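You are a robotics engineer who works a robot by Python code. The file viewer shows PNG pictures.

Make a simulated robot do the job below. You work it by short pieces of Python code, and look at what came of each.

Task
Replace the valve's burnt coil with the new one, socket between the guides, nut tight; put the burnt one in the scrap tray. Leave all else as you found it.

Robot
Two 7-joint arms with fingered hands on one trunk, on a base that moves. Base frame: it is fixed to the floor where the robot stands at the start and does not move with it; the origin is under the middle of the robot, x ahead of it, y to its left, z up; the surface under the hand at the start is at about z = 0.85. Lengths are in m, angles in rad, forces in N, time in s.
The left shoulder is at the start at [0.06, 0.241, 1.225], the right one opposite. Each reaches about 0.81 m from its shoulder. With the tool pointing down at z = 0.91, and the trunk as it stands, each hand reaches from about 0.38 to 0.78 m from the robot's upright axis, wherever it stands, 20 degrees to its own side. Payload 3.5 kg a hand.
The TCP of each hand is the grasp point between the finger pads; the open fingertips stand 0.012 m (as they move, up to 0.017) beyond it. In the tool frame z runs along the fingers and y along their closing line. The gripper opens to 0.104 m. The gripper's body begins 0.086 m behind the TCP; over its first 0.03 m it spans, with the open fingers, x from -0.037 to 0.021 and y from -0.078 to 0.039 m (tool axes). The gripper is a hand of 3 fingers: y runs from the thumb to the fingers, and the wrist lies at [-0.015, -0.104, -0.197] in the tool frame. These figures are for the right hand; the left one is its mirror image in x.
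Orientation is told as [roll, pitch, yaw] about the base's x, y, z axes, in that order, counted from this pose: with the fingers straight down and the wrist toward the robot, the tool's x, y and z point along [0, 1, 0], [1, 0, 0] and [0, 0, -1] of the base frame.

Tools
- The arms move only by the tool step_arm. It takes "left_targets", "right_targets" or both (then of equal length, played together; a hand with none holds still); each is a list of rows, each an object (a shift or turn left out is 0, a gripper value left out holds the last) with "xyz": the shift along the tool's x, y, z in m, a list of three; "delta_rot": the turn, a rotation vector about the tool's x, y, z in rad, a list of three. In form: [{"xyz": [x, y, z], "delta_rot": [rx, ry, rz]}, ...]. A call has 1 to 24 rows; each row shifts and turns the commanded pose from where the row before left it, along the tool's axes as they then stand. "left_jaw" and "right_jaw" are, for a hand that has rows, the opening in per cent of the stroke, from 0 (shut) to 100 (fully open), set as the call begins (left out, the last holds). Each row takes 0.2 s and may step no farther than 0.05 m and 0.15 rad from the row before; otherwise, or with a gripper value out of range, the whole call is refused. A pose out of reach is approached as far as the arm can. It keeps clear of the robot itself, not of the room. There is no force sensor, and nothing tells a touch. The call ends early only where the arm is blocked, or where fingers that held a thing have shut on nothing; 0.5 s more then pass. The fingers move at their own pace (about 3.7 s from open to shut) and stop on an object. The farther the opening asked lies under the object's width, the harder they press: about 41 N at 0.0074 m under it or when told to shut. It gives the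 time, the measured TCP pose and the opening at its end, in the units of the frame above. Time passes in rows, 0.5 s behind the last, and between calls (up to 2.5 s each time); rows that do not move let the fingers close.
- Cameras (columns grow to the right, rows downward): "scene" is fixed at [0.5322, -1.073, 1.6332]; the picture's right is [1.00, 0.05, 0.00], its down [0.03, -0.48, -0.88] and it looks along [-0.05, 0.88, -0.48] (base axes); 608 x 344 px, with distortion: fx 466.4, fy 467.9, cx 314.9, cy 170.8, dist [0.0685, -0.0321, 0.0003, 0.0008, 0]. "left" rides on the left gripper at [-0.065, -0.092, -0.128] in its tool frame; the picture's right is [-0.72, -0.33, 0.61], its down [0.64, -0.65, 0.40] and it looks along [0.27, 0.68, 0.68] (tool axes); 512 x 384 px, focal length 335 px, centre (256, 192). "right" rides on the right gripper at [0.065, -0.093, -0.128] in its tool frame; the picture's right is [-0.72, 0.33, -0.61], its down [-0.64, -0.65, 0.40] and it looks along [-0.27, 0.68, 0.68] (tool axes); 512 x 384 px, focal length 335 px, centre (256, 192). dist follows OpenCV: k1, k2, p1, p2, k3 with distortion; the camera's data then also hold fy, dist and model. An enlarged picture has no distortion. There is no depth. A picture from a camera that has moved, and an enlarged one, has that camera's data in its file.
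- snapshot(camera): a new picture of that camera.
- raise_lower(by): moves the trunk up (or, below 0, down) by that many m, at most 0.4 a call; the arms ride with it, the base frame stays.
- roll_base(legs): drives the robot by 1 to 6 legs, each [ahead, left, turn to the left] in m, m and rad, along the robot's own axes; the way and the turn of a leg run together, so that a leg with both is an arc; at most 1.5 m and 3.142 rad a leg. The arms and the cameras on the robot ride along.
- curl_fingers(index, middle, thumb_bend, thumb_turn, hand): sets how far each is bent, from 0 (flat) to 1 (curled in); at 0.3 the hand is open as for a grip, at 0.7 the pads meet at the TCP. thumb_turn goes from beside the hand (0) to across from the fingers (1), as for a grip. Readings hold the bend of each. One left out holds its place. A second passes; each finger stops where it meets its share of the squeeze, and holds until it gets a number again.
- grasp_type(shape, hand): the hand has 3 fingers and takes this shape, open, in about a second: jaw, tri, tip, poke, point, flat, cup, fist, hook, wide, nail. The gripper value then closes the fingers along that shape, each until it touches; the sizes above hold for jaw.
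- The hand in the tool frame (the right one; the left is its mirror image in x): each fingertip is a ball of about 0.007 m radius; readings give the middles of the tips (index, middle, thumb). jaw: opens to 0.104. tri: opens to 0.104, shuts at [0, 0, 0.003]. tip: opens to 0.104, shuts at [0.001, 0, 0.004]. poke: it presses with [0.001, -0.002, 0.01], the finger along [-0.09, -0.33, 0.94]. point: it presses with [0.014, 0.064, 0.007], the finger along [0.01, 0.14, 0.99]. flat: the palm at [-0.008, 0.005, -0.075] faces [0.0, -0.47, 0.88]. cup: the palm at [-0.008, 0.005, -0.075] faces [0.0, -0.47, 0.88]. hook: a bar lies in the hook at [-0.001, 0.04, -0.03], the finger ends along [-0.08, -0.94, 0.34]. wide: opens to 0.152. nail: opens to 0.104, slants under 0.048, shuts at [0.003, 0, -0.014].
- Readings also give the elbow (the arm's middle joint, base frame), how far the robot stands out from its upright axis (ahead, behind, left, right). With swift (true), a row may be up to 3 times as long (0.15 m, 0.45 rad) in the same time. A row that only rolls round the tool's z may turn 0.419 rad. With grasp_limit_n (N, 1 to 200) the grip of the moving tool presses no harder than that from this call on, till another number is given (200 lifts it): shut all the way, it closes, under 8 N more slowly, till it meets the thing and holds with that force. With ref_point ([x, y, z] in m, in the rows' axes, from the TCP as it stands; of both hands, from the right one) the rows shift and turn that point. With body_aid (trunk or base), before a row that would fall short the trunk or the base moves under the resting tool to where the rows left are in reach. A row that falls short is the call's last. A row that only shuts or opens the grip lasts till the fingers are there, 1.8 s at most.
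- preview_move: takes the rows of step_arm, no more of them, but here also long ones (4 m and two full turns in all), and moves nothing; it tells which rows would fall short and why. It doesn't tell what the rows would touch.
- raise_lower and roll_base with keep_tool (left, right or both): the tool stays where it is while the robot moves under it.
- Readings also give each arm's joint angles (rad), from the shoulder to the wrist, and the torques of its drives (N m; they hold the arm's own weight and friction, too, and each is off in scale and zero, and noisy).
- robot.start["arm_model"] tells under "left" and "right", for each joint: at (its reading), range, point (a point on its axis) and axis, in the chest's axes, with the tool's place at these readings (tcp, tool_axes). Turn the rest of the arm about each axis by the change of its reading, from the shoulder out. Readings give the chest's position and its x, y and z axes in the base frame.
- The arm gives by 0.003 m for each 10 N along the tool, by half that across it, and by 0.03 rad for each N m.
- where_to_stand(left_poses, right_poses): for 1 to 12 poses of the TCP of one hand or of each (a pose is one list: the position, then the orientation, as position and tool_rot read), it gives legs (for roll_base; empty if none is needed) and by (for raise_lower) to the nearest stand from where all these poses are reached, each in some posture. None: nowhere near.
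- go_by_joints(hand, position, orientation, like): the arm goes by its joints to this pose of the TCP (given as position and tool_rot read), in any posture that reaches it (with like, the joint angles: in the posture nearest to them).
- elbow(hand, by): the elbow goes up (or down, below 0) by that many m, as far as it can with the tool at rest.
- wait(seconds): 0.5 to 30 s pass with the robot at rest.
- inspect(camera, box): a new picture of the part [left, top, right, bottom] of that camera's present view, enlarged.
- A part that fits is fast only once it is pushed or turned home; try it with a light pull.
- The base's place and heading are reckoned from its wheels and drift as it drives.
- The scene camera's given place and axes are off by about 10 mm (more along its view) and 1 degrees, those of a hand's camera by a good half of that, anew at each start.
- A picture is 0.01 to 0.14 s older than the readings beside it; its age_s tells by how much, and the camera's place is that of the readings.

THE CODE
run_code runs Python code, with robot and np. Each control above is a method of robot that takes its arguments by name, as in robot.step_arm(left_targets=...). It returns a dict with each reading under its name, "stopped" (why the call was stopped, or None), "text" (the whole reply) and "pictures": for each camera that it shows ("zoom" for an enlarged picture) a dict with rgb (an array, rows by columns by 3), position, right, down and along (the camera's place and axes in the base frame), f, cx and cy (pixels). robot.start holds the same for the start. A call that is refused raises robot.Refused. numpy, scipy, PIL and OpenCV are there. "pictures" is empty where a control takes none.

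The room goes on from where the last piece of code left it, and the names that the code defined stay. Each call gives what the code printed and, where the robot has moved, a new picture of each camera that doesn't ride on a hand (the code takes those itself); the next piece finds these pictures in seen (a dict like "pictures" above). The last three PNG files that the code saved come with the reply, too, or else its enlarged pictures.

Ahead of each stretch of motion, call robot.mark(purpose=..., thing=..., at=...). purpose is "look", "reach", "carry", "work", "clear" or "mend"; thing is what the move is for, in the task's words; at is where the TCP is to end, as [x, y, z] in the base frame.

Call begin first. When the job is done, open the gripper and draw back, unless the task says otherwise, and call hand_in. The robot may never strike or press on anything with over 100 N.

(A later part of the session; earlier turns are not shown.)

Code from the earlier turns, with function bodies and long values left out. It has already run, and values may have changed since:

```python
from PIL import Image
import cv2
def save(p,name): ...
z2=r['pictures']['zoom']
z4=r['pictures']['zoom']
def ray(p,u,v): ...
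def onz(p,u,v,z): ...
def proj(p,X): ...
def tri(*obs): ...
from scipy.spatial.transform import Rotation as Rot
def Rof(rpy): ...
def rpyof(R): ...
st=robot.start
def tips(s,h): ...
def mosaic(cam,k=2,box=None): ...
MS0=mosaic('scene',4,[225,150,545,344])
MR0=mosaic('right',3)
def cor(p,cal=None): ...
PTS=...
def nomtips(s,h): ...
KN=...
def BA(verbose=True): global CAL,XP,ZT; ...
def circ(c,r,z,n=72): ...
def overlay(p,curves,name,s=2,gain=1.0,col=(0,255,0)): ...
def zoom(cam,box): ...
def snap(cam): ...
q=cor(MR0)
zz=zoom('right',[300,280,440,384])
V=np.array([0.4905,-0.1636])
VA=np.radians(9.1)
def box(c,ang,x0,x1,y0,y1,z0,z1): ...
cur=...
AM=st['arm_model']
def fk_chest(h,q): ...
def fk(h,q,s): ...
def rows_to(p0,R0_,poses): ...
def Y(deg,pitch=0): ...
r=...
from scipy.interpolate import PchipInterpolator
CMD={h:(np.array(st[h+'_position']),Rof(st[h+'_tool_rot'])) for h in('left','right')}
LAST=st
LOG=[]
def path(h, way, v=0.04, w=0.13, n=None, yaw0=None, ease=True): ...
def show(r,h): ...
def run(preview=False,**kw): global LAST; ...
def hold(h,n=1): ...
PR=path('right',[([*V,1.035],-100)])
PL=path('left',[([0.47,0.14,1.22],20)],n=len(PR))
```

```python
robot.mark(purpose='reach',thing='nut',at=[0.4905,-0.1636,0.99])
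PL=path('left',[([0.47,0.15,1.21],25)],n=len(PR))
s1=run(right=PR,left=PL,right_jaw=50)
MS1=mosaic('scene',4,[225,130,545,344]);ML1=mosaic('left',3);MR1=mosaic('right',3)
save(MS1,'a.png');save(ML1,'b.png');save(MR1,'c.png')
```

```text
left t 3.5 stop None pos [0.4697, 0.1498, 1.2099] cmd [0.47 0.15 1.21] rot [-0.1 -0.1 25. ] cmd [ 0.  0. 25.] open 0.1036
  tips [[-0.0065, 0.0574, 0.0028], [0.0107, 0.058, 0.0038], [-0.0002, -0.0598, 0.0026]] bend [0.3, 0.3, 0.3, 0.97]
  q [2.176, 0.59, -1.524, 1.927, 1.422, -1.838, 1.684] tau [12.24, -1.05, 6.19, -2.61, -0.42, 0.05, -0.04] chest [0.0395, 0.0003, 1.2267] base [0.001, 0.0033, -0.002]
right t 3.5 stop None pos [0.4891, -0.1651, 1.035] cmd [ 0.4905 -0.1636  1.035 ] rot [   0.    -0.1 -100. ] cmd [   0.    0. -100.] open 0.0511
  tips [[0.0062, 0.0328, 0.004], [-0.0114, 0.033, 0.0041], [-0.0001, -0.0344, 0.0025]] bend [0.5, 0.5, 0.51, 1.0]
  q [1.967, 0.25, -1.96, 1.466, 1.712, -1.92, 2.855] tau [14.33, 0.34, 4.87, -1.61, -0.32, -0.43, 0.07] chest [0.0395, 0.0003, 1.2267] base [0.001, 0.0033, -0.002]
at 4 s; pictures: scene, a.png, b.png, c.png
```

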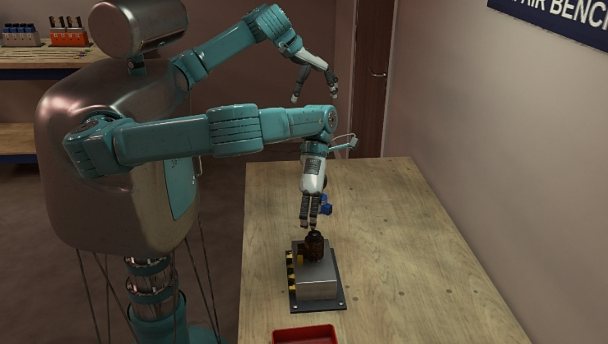

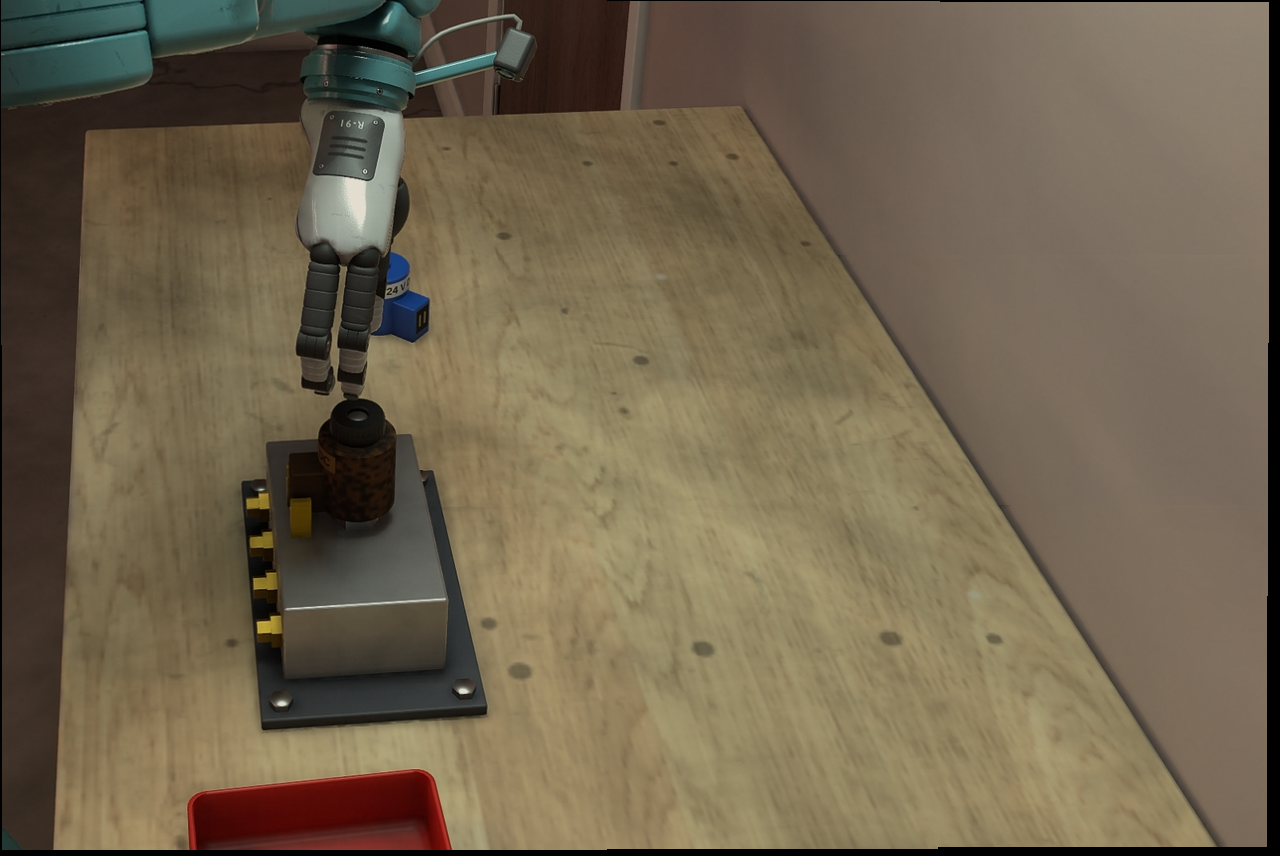

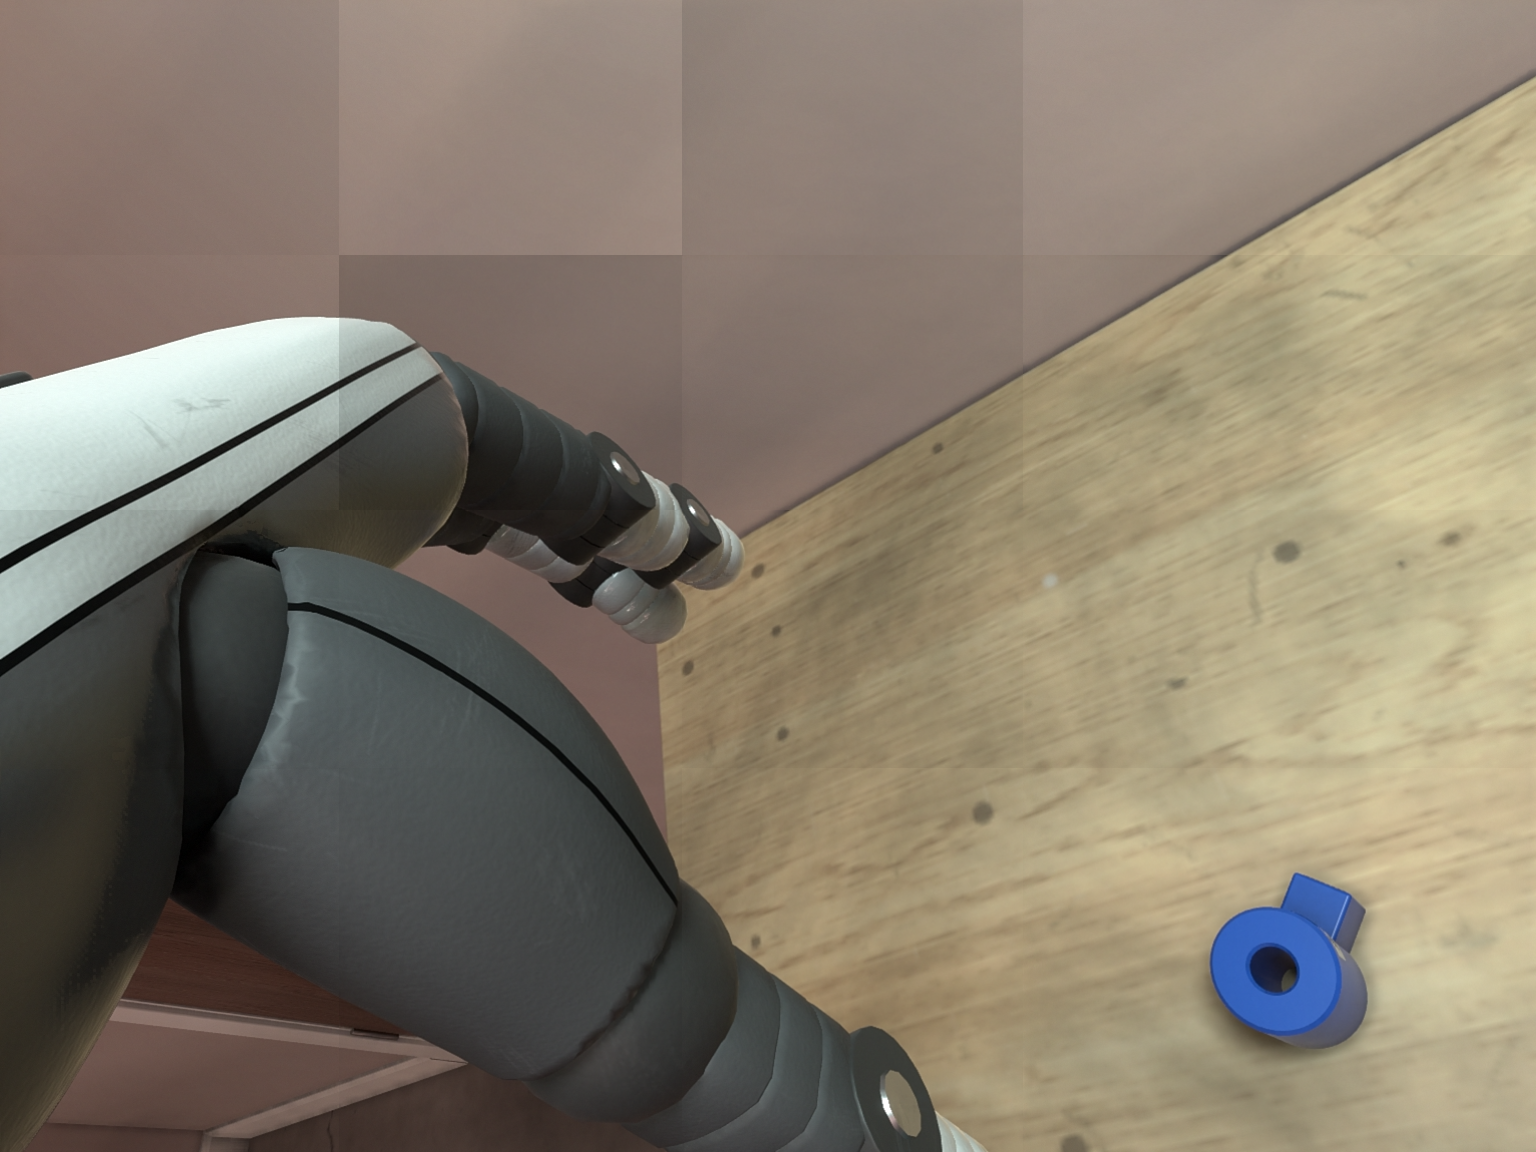

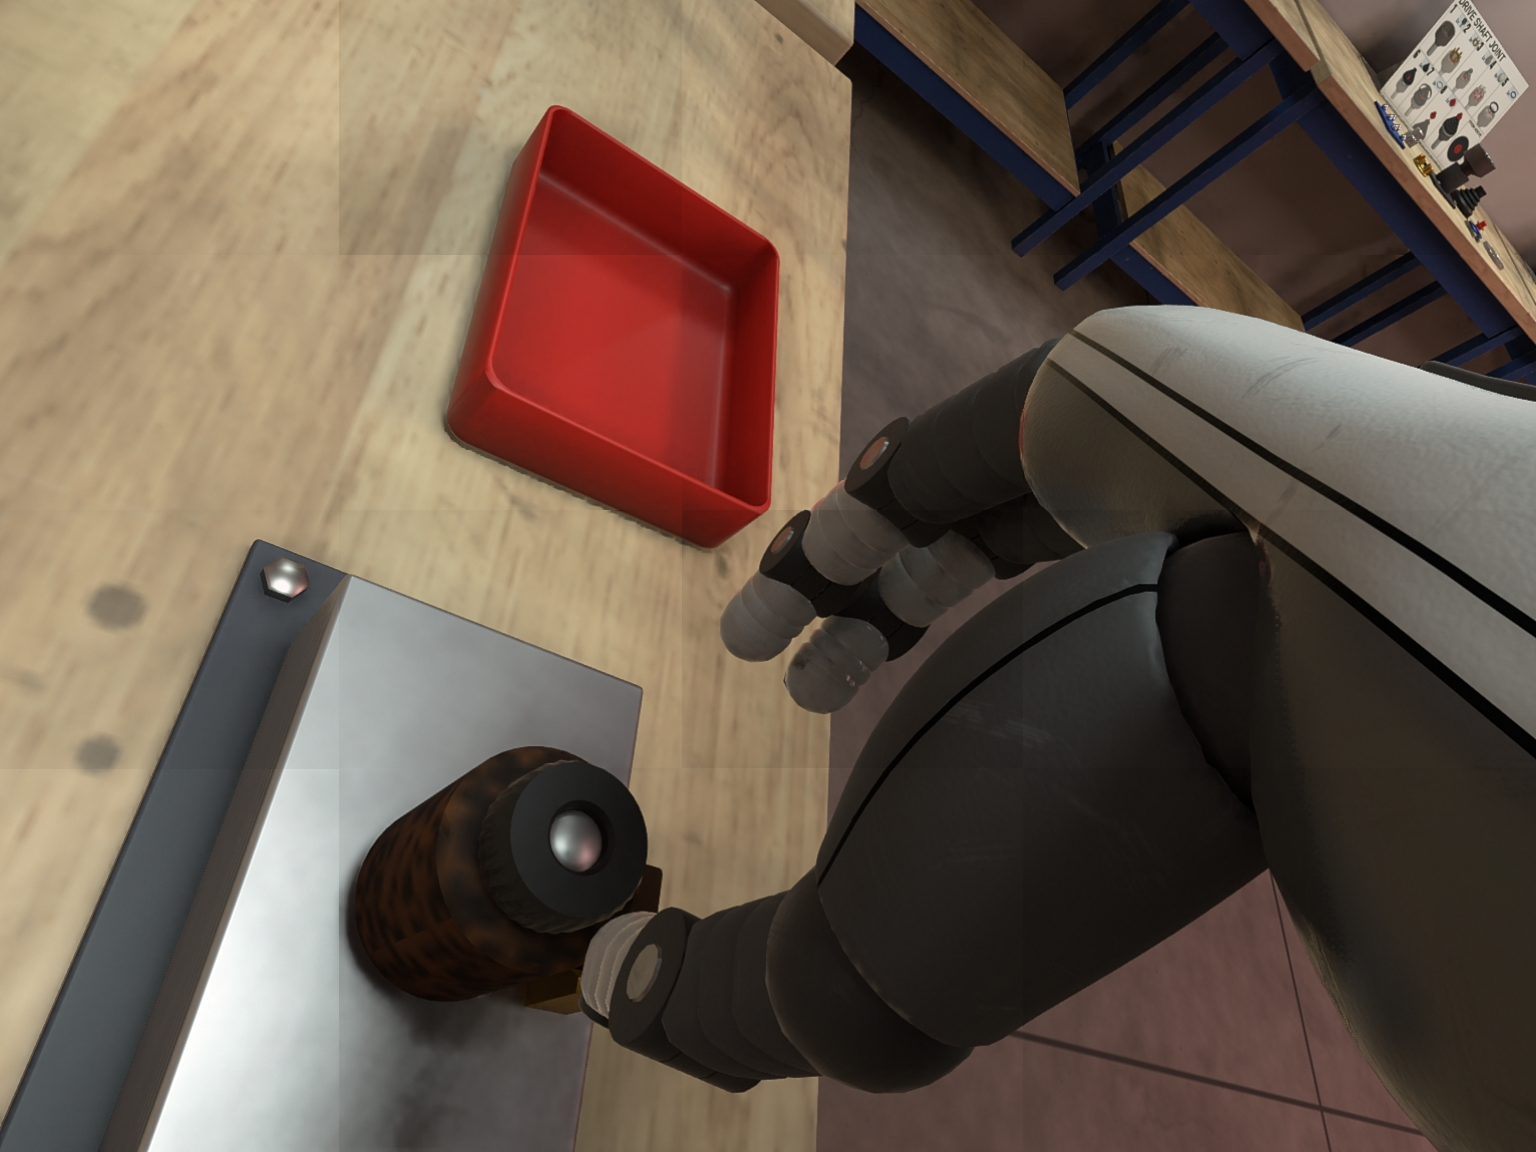

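```python
def add(n,p,u,v,t=1):
    PTS.setdefault(n,(t,[]))[1].append((p,u,v))
for n,u,v in[('D',116,606),('E',97,753),('pnr',256,540),('bnr',348,574)]: add(n,MR1,u,v)
add('bnl',MR1,643,687,0);add('bnl',MS0,283,529,0)
add('nut',MR1,579,838,0);add('nut',z2,300,80,0)
for n,u,v in[('F',1286,551),('G',1451,539),('H',1177,683),('I',1050,581),('J',937,448)]: add(n,ML1,u,v)
for n,a,b in[('K',(504,156),(983,812)),('L',(587,83),(782,734)),('M',(673,83),(776,631)),('N',(732,76),(758,570)),('O',(659,43),(688,667)),('P',(446,68),(756,942)),('Q',(313,166),(1073,1145))]:
    add(n,MS0,*a);add(n,ML1,*b)
add('s1',ML1,1296,873,0);add('s1',z4,204,214,0);add('s1',MS1,429,297,0)
add('s2',ML1,1351,894,0);add('s2',z4,286,222,0);add('s2',MS1,413,309,0)
T1=np.array(s1['right_position'])+np.array(s1['right_fingertips'])@Rof(s1['right_tool_rot']).T
print(proj(cor(MR1),T1))
print(Rof(s1['right_tool_rot']).T@(MR1['position']-s1['right_position']),Rof(st['right_tool_rot']).T@(MR0['position']-st['right_position']))
print(onz(cor(MR1),579,838,0.9875))
KN+= [(MR1,753,628,T1[0]),(MR1,820,679,T1[1])]
BA()
print(robot.snapshot(camera='right').keys())
```

```text
[[761.547  625.3757]
 [826.8525 681.2183]
 [647.9857 969.7218]]
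[ 0.0655 -0.0929 -0.1278] [ 0.0644 -0.093  -0.1278]
[ 0.4928 -0.164   0.9875]
cost 13.653625183806554 194 max 1.4580401168804091
{'scene': array([ 0.0029, -0.0106,  0.0055,  0.0064,  0.0039, -0.0126]), 'left': array([-0.0003, -0.0035,  0.0042,  0.0087,  0.0021, -0.0118]), 'right': array([ 0.0047, -0.0007,  0.002 , -0.004 ,  0.003 ,  0.0006])} 0.8489897545834281
[0.0021 0.0022 0.0035 0.002  0.0017 0.0022 0.0011 0.0009 0.0012 0.002
 0.0028 0.0014 0.001  0.0009 0.0014 0.0037 0.0029 0.003  0.0018]
pnr [ 0.5722 -0.2627  0.8557] [0.0004 0.0006 0.0017]
pnl [ 0.4451 -0.2839  0.856 ] [0.0007 0.0006 0.0022]
bnr [ 0.5472 -0.2361  0.91  ] [0.0004 0.0004 0.0014]
pfr [ 0.536  -0.0469  0.856 ] [0.0009 0.0007 0.0022]
bfr [ 0.5208 -0.0809  0.9114] [0.0008 0.0007 0.0019]
bnl [ 0.4547 -0.2516  0.9113] [0.0008 0.0008 0.0015]
nut [ 0.491  -0.1647  0.9873] [0.0007 0.0006 0.0014]
s1 [0.5284 0.1345 0.8802] [0.0008 0.0008 0.0021]
s2 [0.5176 0.1169 0.8801] [0.0008 0.0007 0.0021]
[-0.919  -1.458  -1.0453 -1.0371  1.1647  0.5869  0.2714  0.3233 -0.8598
 -0.1383 -1.4255 -0.3748 -0.2665  0.4671  0.1437 -0.0658  0.3197 -0.7629
  0.0748  0.2638]
dict_keys(['stopped', 'text', 'taken', 'pictures'])
at 4 s; pictures: none, as the robot has not moved
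```

```python
V=np.array([0.491,-0.1648]);VC=V+[0.0007,0.0007]
robot.mark(purpose='reach',thing='nut',at=[0.491,-0.1648,0.985])
s2=run(right=path('right',[([*VC,0.985],-100)],v=0.02),right_jaw=42)
a=zoom('right',[150,190,320,318]);b=zoom('scene',[280,215,350,265])
cur=[circ(V,0.0155,0.9873)]
Image.fromarray(overlay(a,cur,None,2,1.6)).save('a.png');overlay(b,cur,'b.png',2,1.6);
```

```text
right t 4.8 stop None pos [0.4912, -0.1678, 0.9964] cmd [ 0.4917 -0.1641  0.985 ] rot [   0.6    0.4 -100. ] cmd [   0.    0. -100.] open 0.0405
  tips [[0.0062, 0.0294, 0.0041], [-0.0115, 0.0285, 0.003], [0.0007, -0.0158, 0.0005]] bend [0.54, 0.54, 0.57, 1.0]
  q [1.937, 0.23, -2.053, 1.463, 1.703, -1.808, 2.873] tau [3.11, -2.66, 1.65, 0.22, 0.82, 2.84, -0.29] chest [0.0378, 0.0005, 1.2275] base [0.001, 0.0032, -0.002]
at 5 s; pictures: scene, a.png, b.png
```

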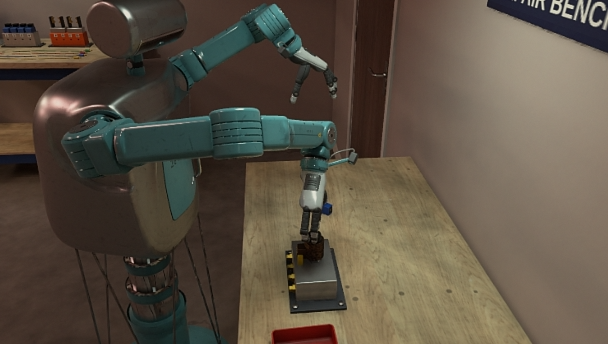

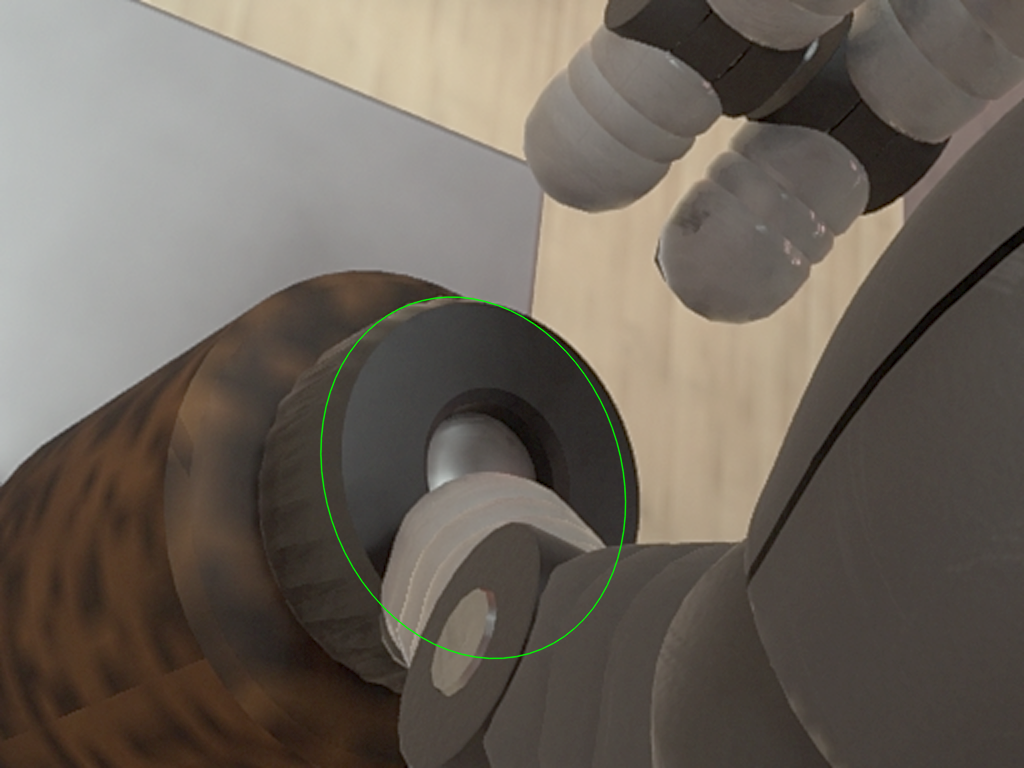

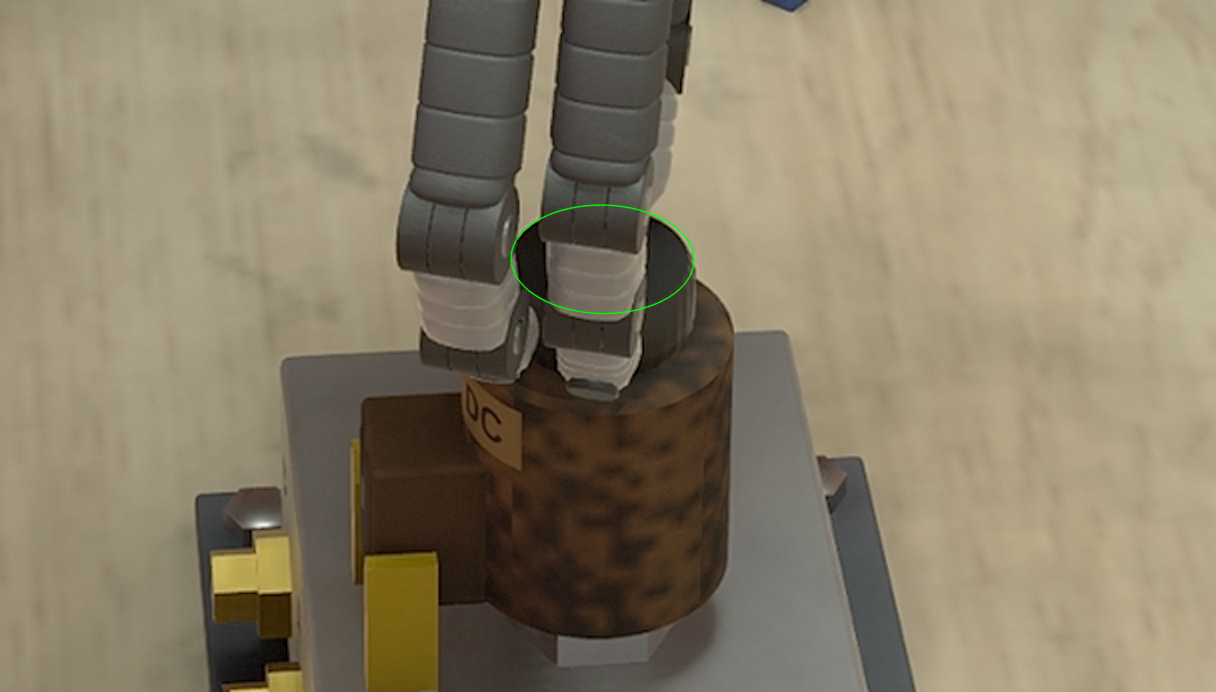

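```python
T2=tips(s2,'right');print(T2, T2[:,:2]-V)
R2=Rof(s2['right_tool_rot']);p2=np.array(s2['right_position'])
alt=p2+R2@[0,-0.029,0.0025]
overlay(a,[T2[0:1],T2[1:2],T2[2:3],alt[None]],'a.png',2,1.6)
print(proj(cor(a),T2)*2,proj(cor(a),alt)*2)
print(s2['text'])
print(a['position'],p2+R2@[0.065,-0.093,-0.128])
c=snap('right');overlay(c,[],'b.png',2,1.4)
d=zoom('scene',[260,140,380,260]);overlay(d,[T2[0:1],T2[1:2],T2[2:3]],'c.png',2,1.4);
print(fk('right',s2['right_joint angles'],s2)[0],fk('right',s1['right_joint angles'],s1)[0])
```

```text
[[ 0.4922 -0.1978  0.9922]
 [ 0.4749 -0.1938  0.9931]
 [ 0.4946 -0.1524  0.996 ]] [[ 0.0012 -0.033 ]
 [-0.0161 -0.029 ]
 [ 0.0036  0.0124]]
[[583.1696 135.0514]
 [721.4533 252.4162]
 [465.0351 566.1301]] [[389.5288 727.2012]]
clock: 4.8
left_position: [0.4688, 0.1501, 1.2117]
left_tool_rot: [-0.002, -0.003, 0.436]
left_opening: 0.1036
left_shape: jaw
left_bend: [0.3, 0.3, 0.3, 0.97]
left_fingertips: [[-0.0065, 0.0574, 0.0028], [0.0107, 0.058, 0.0038], [-0.0002, -0.0598, 0.0026]]
left_joint angles: [2.175, 0.588, -1.524, 1.927, 1.422, -1.838, 1.684]
left_joint torques: [12.17, -1.32, 6.57, -3.26, -0.36, -0.12, -0.09]
left_elbow: [0.2929, 0.3848, 1.3529]
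right_position: [0.4912, -0.1678, 0.9964]
right_tool_rot: [0.011, 0.007, -1.746]
right_opening: 0.0405
right_shape: jaw
right_bend: [0.54, 0.54, 0.57, 1.0]
right_fingertips: [[0.0062, 0.0294, 0.0041], [-0.0115, 0.0285, 0.003], [0.0007, -0.0158, 0.0005]]
right_joint angles: [1.937, 0.23, -2.053, 1.463, 1.703, -1.808, 2.873]
right_joint torques: [3.11, -2.66, 1.65, 0.22, 0.82, 2.84, -0.29]
right_elbow: [0.3525, -0.2827, 1.2876]
right joints allow a turn about the tool's z of: [0.524, -2.443]
trunk travel left (down, up): [-0.322, 0.432]
robot x, y, heading: [0.001, 0.0032, -0.002]
stands out: [0.592, 0.24, 0.443, 0.357]
chest position: [0.0378, 0.0005, 1.2275]
chest axes: [[0.994, -0.0003, -0.1091], [0.0003, 1.0, 0.0001], [0.1091, -0.0001, 0.994]]
[ 0.5699 -0.0877  1.1273] [ 0.5699 -0.0882  1.1258]
[ 0.4907 -0.1661  0.9967] [ 0.4891 -0.1634  1.0347]
at 5 s; pictures: a.png, b.png, c.png
```

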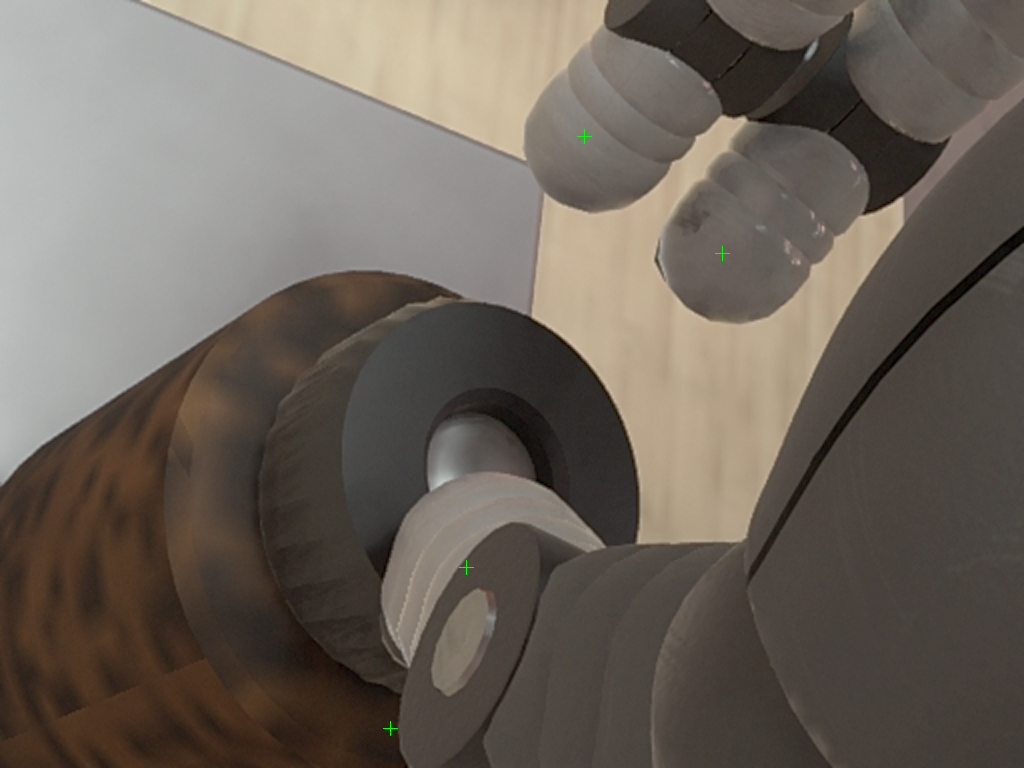

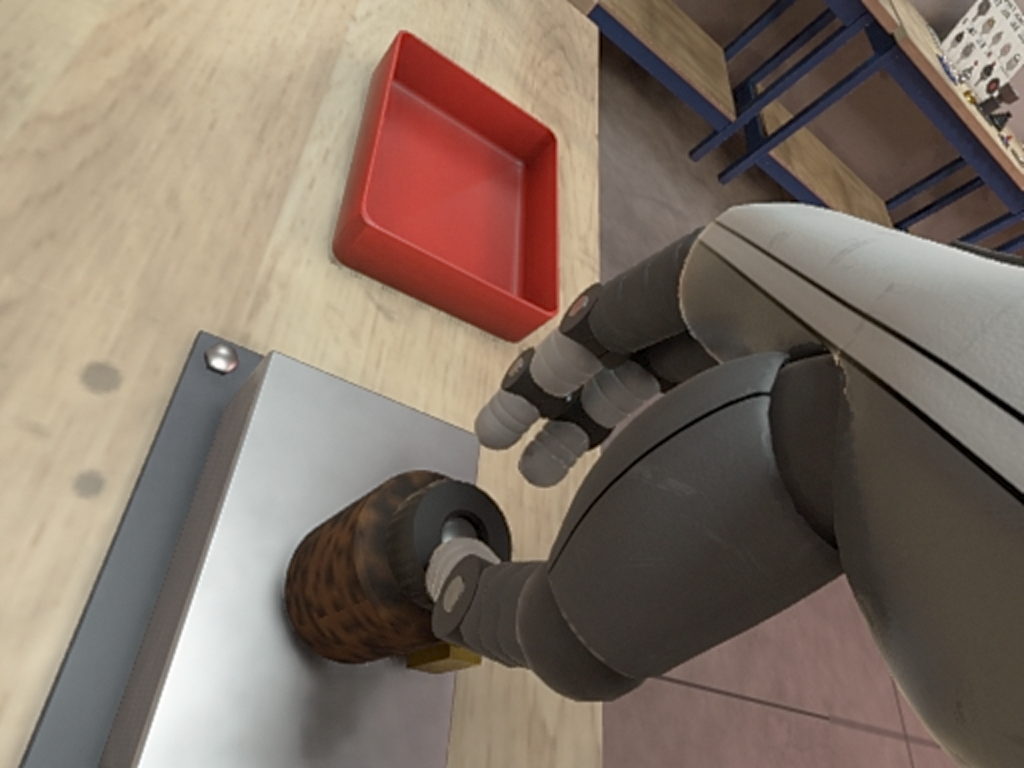

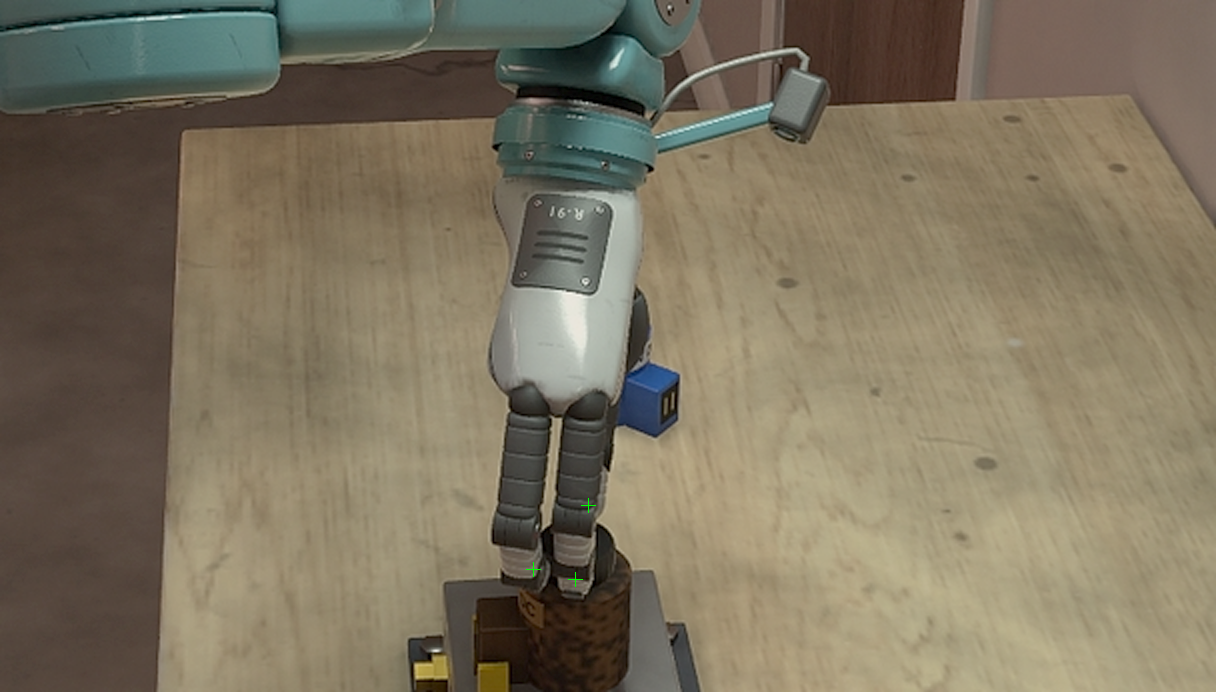

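```python
robot.mark(purpose='mend',thing='nut',at=[0.491,-0.1648,1.003])
s3=run(right=[([*VC,z],Y(-100)) for z in(0.995,1.001,1.003)],right_jaw=58)
print(s3['text'])
a=zoom('right',[130,170,330,320+30]);overlay(a,[circ(V,0.0155,0.9873)]+[t[None] for t in tips(s3,'right')],'a.png',2,1.6);
print(tips(s3,'right')[:,:2]-V)
```

```text
right t 5.9 stop None pos [0.4907, -0.1645, 1.0028] cmd [ 0.4917 -0.1641  1.003 ] rot [  0.1  -0.1 -99.9] cmd [   0.    0. -100.] open 0.0612
  tips [[0.0062, 0.0377, 0.0043], [-0.011, 0.0366, 0.003], [-0.0001, -0.0387, 0.0027]] bend [0.47, 0.47, 0.46, 0.99]
  q [1.946, 0.223, -2.044, 1.456, 1.716, -1.829, 2.862] tau [13.4, -0.18, 4.48, -2.05, -0.18, -0.54, 0.02] chest [0.0406, -0.0007, 1.2268] base [0.001, 0.0033, -0.002]
clock: 5.9
left_position: [0.47, 0.1498, 1.2106]
left_tool_rot: [-0.002, -0.001, 0.436]
left_opening: 0.1036
left_shape: jaw
left_bend: [0.3, 0.3, 0.3, 0.97]
left_fingertips: [[-0.0065, 0.0574, 0.0028], [0.0107, 0.058, 0.0038], [-0.0002, -0.0598, 0.0026]]
left_joint angles: [2.178, 0.588, -1.522, 1.927, 1.424, -1.84, 1.684]
left_joint torques: [11.46, -1.31, 6.33, -2.82, -0.48, 0.0, -0.02]
left_elbow: [0.2945, 0.3864, 1.3552]
right_position: [0.4907, -0.1645, 1.0028]
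right_tool_rot: [0.002, -0.001, -1.743]
right_opening: 0.0612
right_shape: jaw
right_bend: [0.47, 0.47, 0.46, 0.99]
right_fingertips: [[0.0062, 0.0377, 0.0043], [-0.011, 0.0366, 0.003], [-0.0001, -0.0387, 0.0027]]
right_joint angles: [1.946, 0.223, -2.044, 1.456, 1.716, -1.829, 2.862]
right_joint torques: [13.4, -0.18, 4.48, -2.05, -0.18, -0.54, 0.02]
right_elbow: [0.3545, -0.2851, 1.2901]
right joints allow a turn about the tool's z of: [0.524, -2.443]
trunk travel left (down, up): [-0.322, 0.432]
robot x, y, heading: [0.001, 0.0033, -0.002]
stands out: [0.593, 0.24, 0.443, 0.355]
chest position: [0.0406, -0.0007, 1.2268]
chest axes: [[0.9938, 0.0, -0.1109], [0.0, 1.0, 0.0], [0.1109, 0.0, 0.9938]]
[[-0.0006 -0.0379]
 [-0.0174 -0.0339]
 [ 0.0062  0.0384]]
at 6 s; pictures: scene, a.png
```

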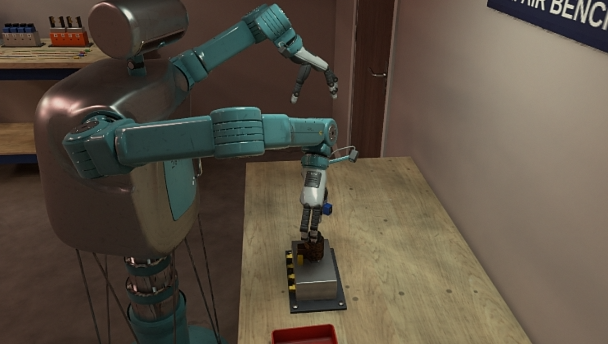

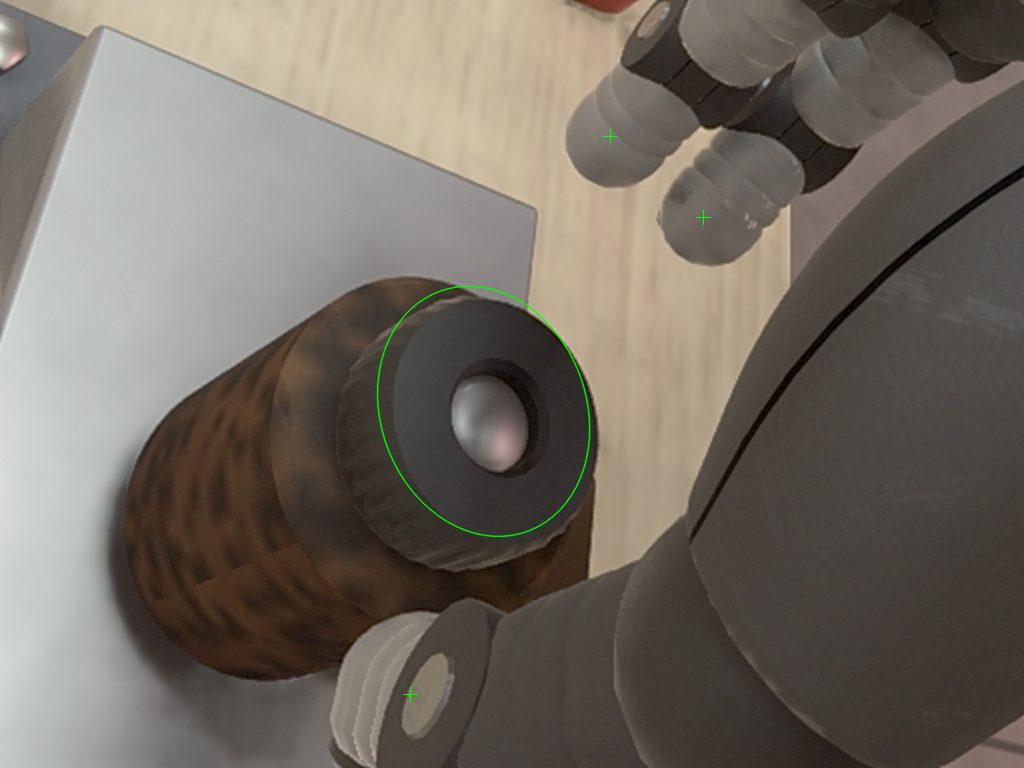

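```python
print(onz(cor(a),495/2,416/2,0.9873))
add('nut',a,495/2,416/2,0)
robot.mark(purpose='reach',thing='nut',at=[0.4906,-0.1646,0.985])
VC=np.array([0.4913,-0.1641])
s4=run(right=[([*VC,z],Y(-100)) for z in(0.998,0.992,0.987,0.985)])
a=zoom('right',[130,170,330,320+30]);overlay(a,[circ(V,0.0155,0.9873)]+[t[None] for t in tips(s4,'right')],'a.png',2,1.6);
P=path('right',[([*VC,0.985],170)],w=0.25);print(len(P));run(True,right=P)
```

```text
[ 0.4897 -0.1641  0.9873]
right t 7.0 stop None pos [0.4912, -0.1649, 0.9845] cmd [ 0.4913 -0.1641  0.985 ] rot [  0.1  -0.2 -99.9] cmd [   0.    0. -100.] open 0.0605
  tips [[0.0062, 0.0377, 0.0043], [-0.011, 0.0366, 0.003], [-0.0002, -0.0384, 0.0021]] bend [0.47, 0.47, 0.47, 0.99]
  q [1.911, 0.218, -2.054, 1.45, 1.693, -1.805, 2.875] tau [13.58, -0.58, 4.26, -1.36, -0.23, -0.44, 0.05] chest [0.0409, -0.0006, 1.2268] base [0.001, 0.0033, -0.002]
21
every row is in reach
right fingertips at the last pose, as now bent (base frame): [[0.454, -0.164, 0.981], [0.457, -0.148, 0.982], [0.529, -0.171, 0.982]]
at 7 s; pictures: scene, a.png
```

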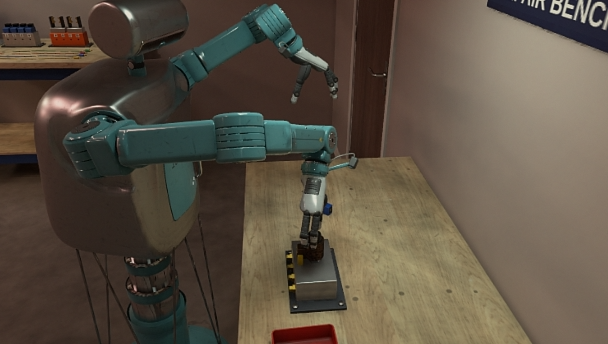

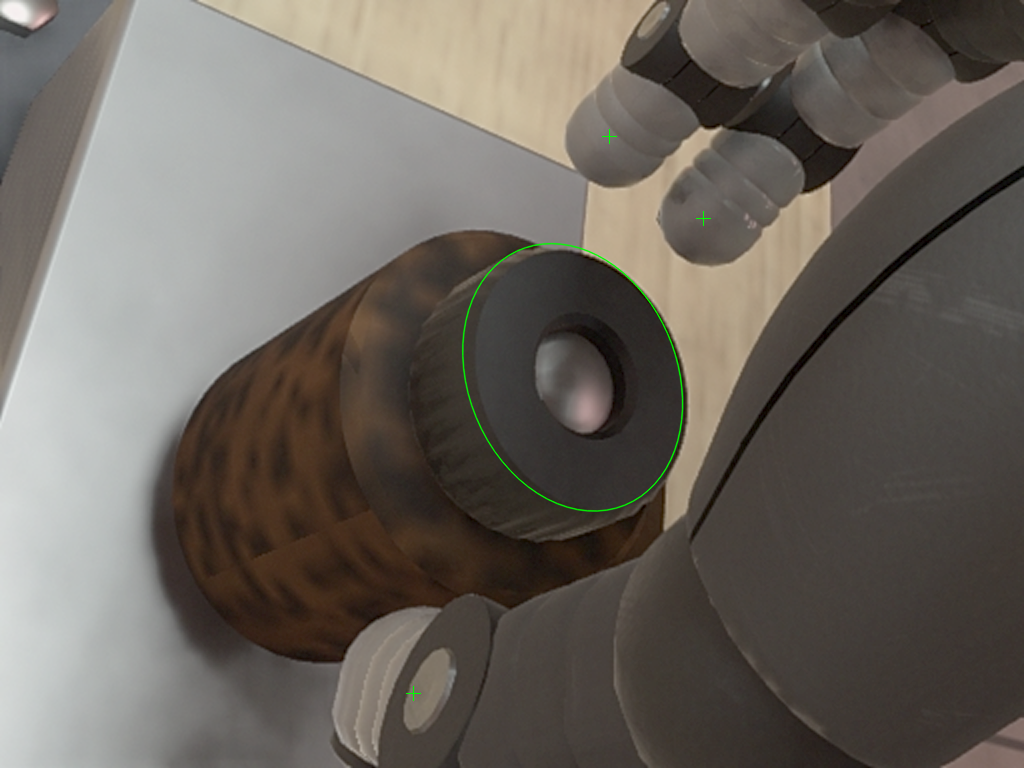

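```python
add('nut',a,582/2,378/2,0)
NUT0=a
s5=run(right=hold('right',1),right_jaw=0)
def look(s,h='right',extra=[]):
    a=zoom(h,[130,170,330,350] if h=='right' else [182,170,382,350]);b=zoom('scene',[280,215,350,265])
    overlay(a,extra+[t[None] for t in tips(s,h)],'a.png',2,1.6);overlay(b,extra,'b.png',2,1.6);return a,b
a,b=look(s5)
```

```text
right t 9.2 stop None pos [0.4903, -0.1637, 0.9849] cmd [ 0.4913 -0.1641  0.985 ] rot [  0.1  -0.3 -99.9] cmd [   0.    0. -100.] open 0.0217
  tips [[0.0074, 0.0191, 0.0029], [-0.0102, 0.0171, 0.0025], [0.0014, -0.0194, 0.0026]] bend [0.62, 0.63, 0.59, 1.0]
  q [1.911, 0.216, -2.054, 1.449, 1.693, -1.808, 2.878] tau [12.85, 0.74, 3.72, -1.87, -0.17, -0.48, 0.0] chest [0.0405, -0.0003, 1.2268] base [0.001, 0.0033, -0.002]
at 9 s; pictures: scene, a.png, b.png
```

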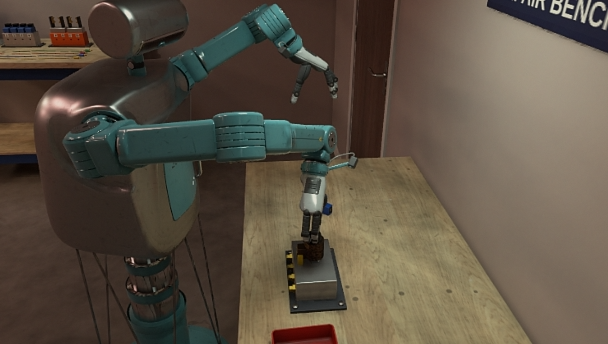

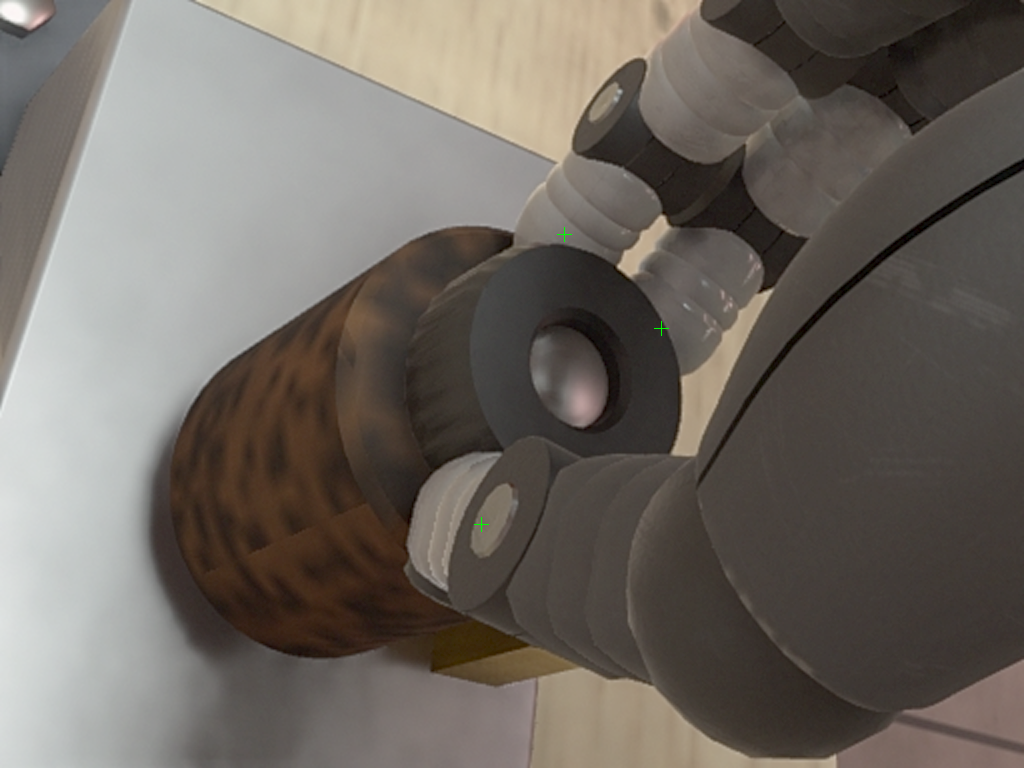

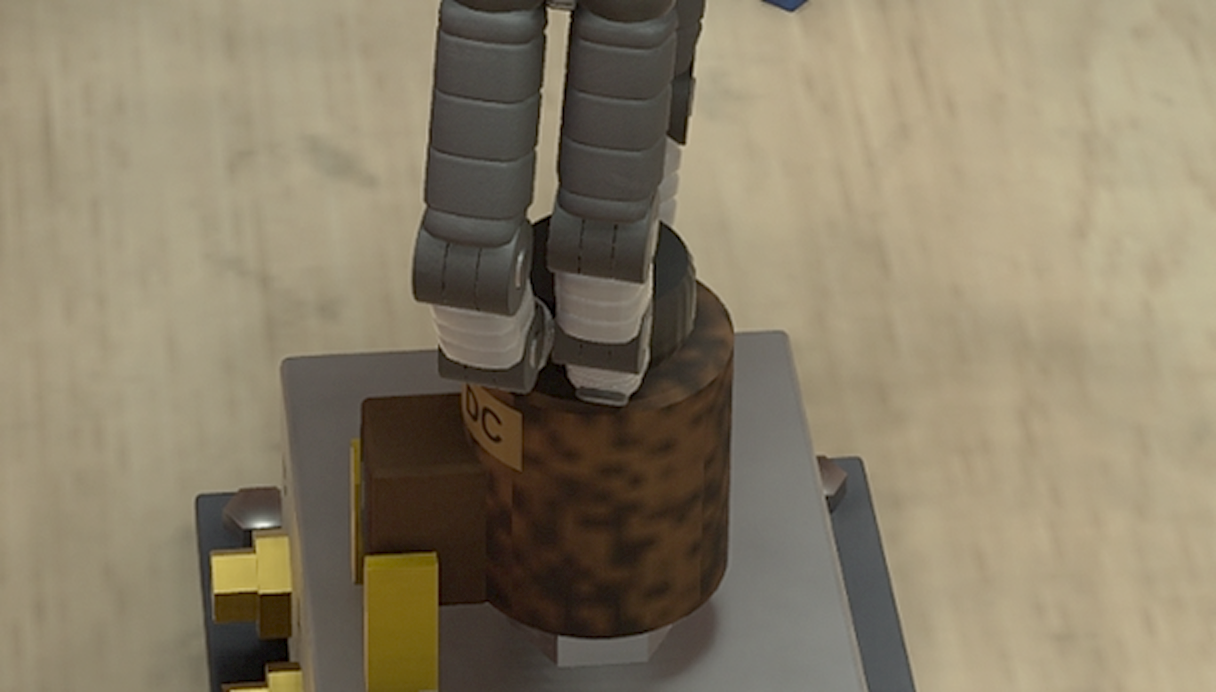

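```python
G0=a
robot.mark(purpose='work',thing='nut',at=[0.4906,-0.1646,0.986])
s6=run(right=path('right',[([*VC,0.9855],0)],w=0.14))
a,b=look(s6)
```

```text
right t 12.5 stop None pos [0.49, -0.1642, 0.9851] cmd [ 0.4913 -0.1641  0.9855] rot [-0.2 -0.5  0.3] cmd [0. 0. 0.] open 0.0211
  tips [[0.0081, 0.0193, 0.0044], [-0.0107, 0.0165, 0.0022], [0.0002, -0.0191, 0.0018]] bend [0.61, 0.63, 0.59, 1.0]
  q [2.073, 0.693, -2.19, 2.126, 0.909, -1.063, 1.67] tau [11.27, -0.16, 5.11, -1.54, -0.58, -0.47, 0.03] chest [0.0408, -0.0004, 1.2264] base [0.001, 0.0033, -0.002]
at 13 s; pictures: scene, a.png, b.png
```

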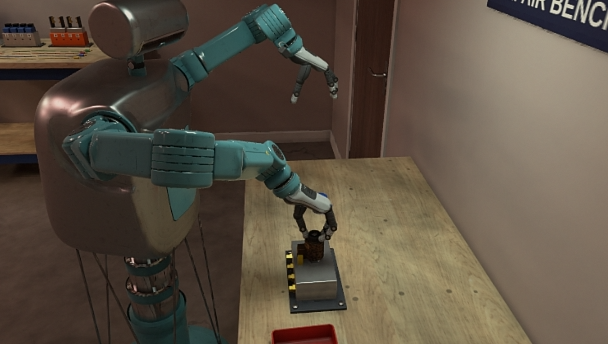

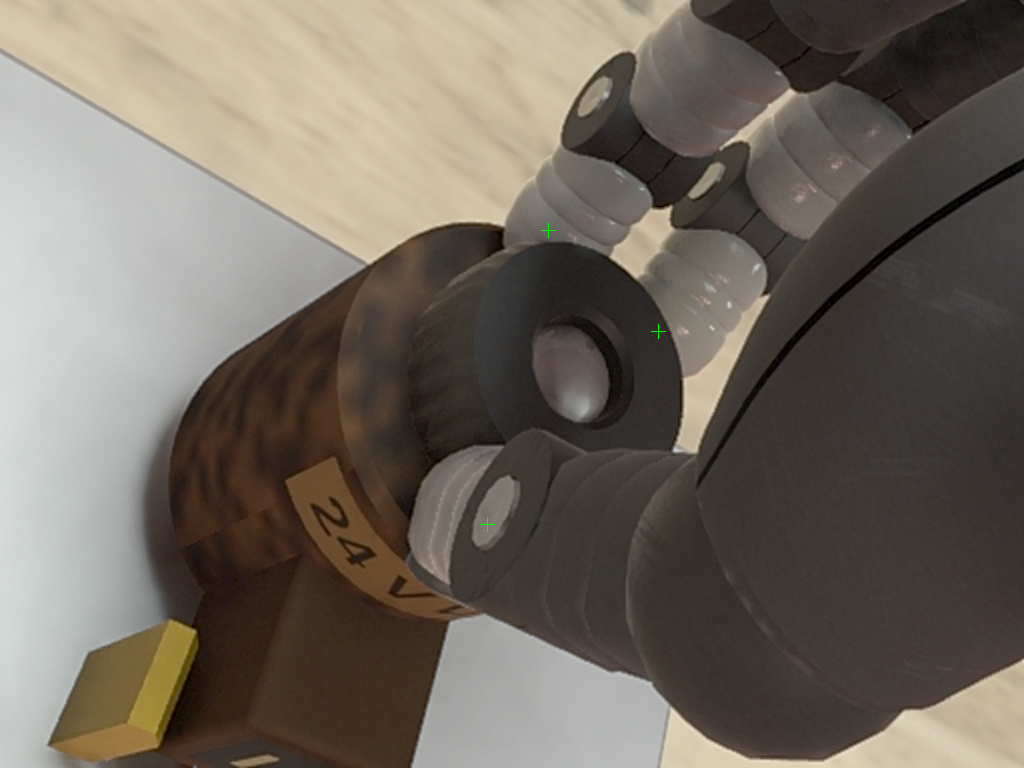

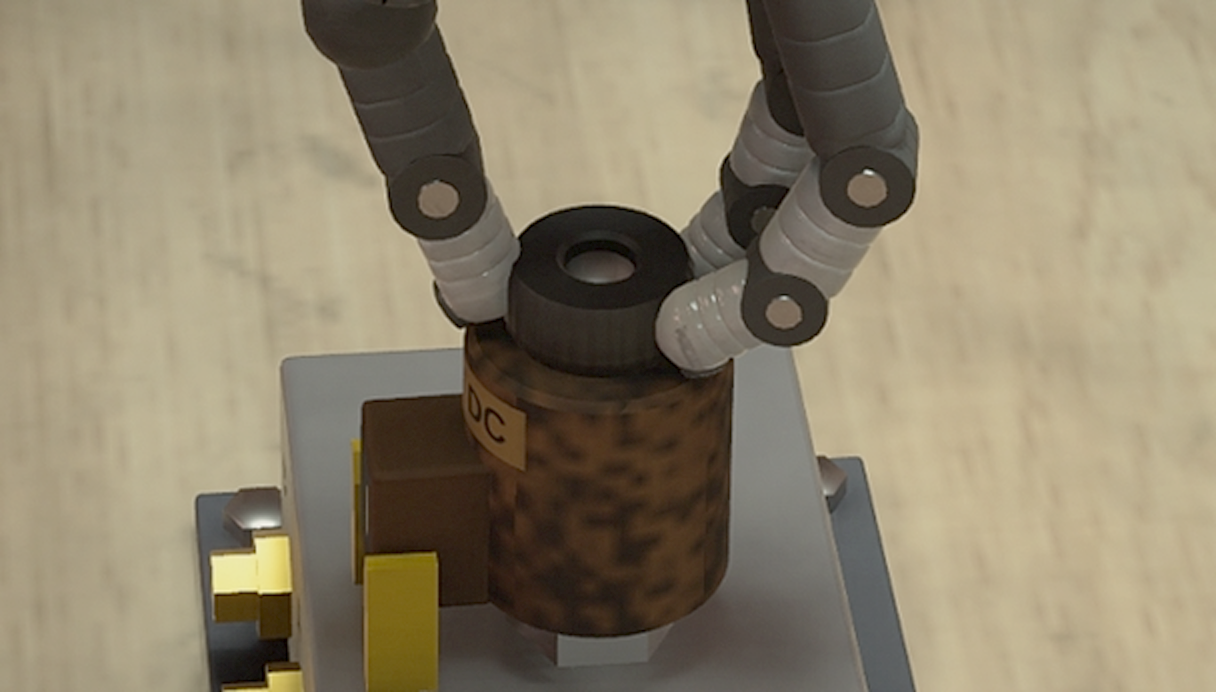

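```python
G1=a;B1=b
P=path('right',[([*VC,0.9868],175)],w=0.18);run(True,right=P)
s7=run(right=P)
a,b=look(s7);print([x for x in s7['text'].split('\n') if 'allow' in x])
```

```text
every row is in reach
right fingertips at the last pose, as now bent (base frame): [[0.472, -0.171, 0.983], [0.475, -0.152, 0.984], [0.51, -0.167, 0.985]]
right t 16.9 stop None pos [0.4926, -0.1666, 0.9856] cmd [ 0.4913 -0.1641  0.9868] rot [ -0.1  -0.3 175. ] cmd [  0.   0. 175.] open 0.0194
  tips [[0.008, 0.017, 0.0044], [-0.0134, 0.0172, 0.0024], [0.0002, -0.0191, 0.0018]] bend [0.63, 0.62, 0.59, 1.0]
  q [1.695, 0.284, -1.789, 0.918, 2.143, -1.902, -2.396] tau [15.04, -2.43, 5.69, -0.16, 1.02, 0.0, -0.2] chest [0.0406, -0.0003, 1.2284] base [0.001, 0.0033, -0.002]
["right joints allow a turn about the tool's z of: [2.094, -0.698]"]
at 17 s; pictures: scene, a.png, b.png
```

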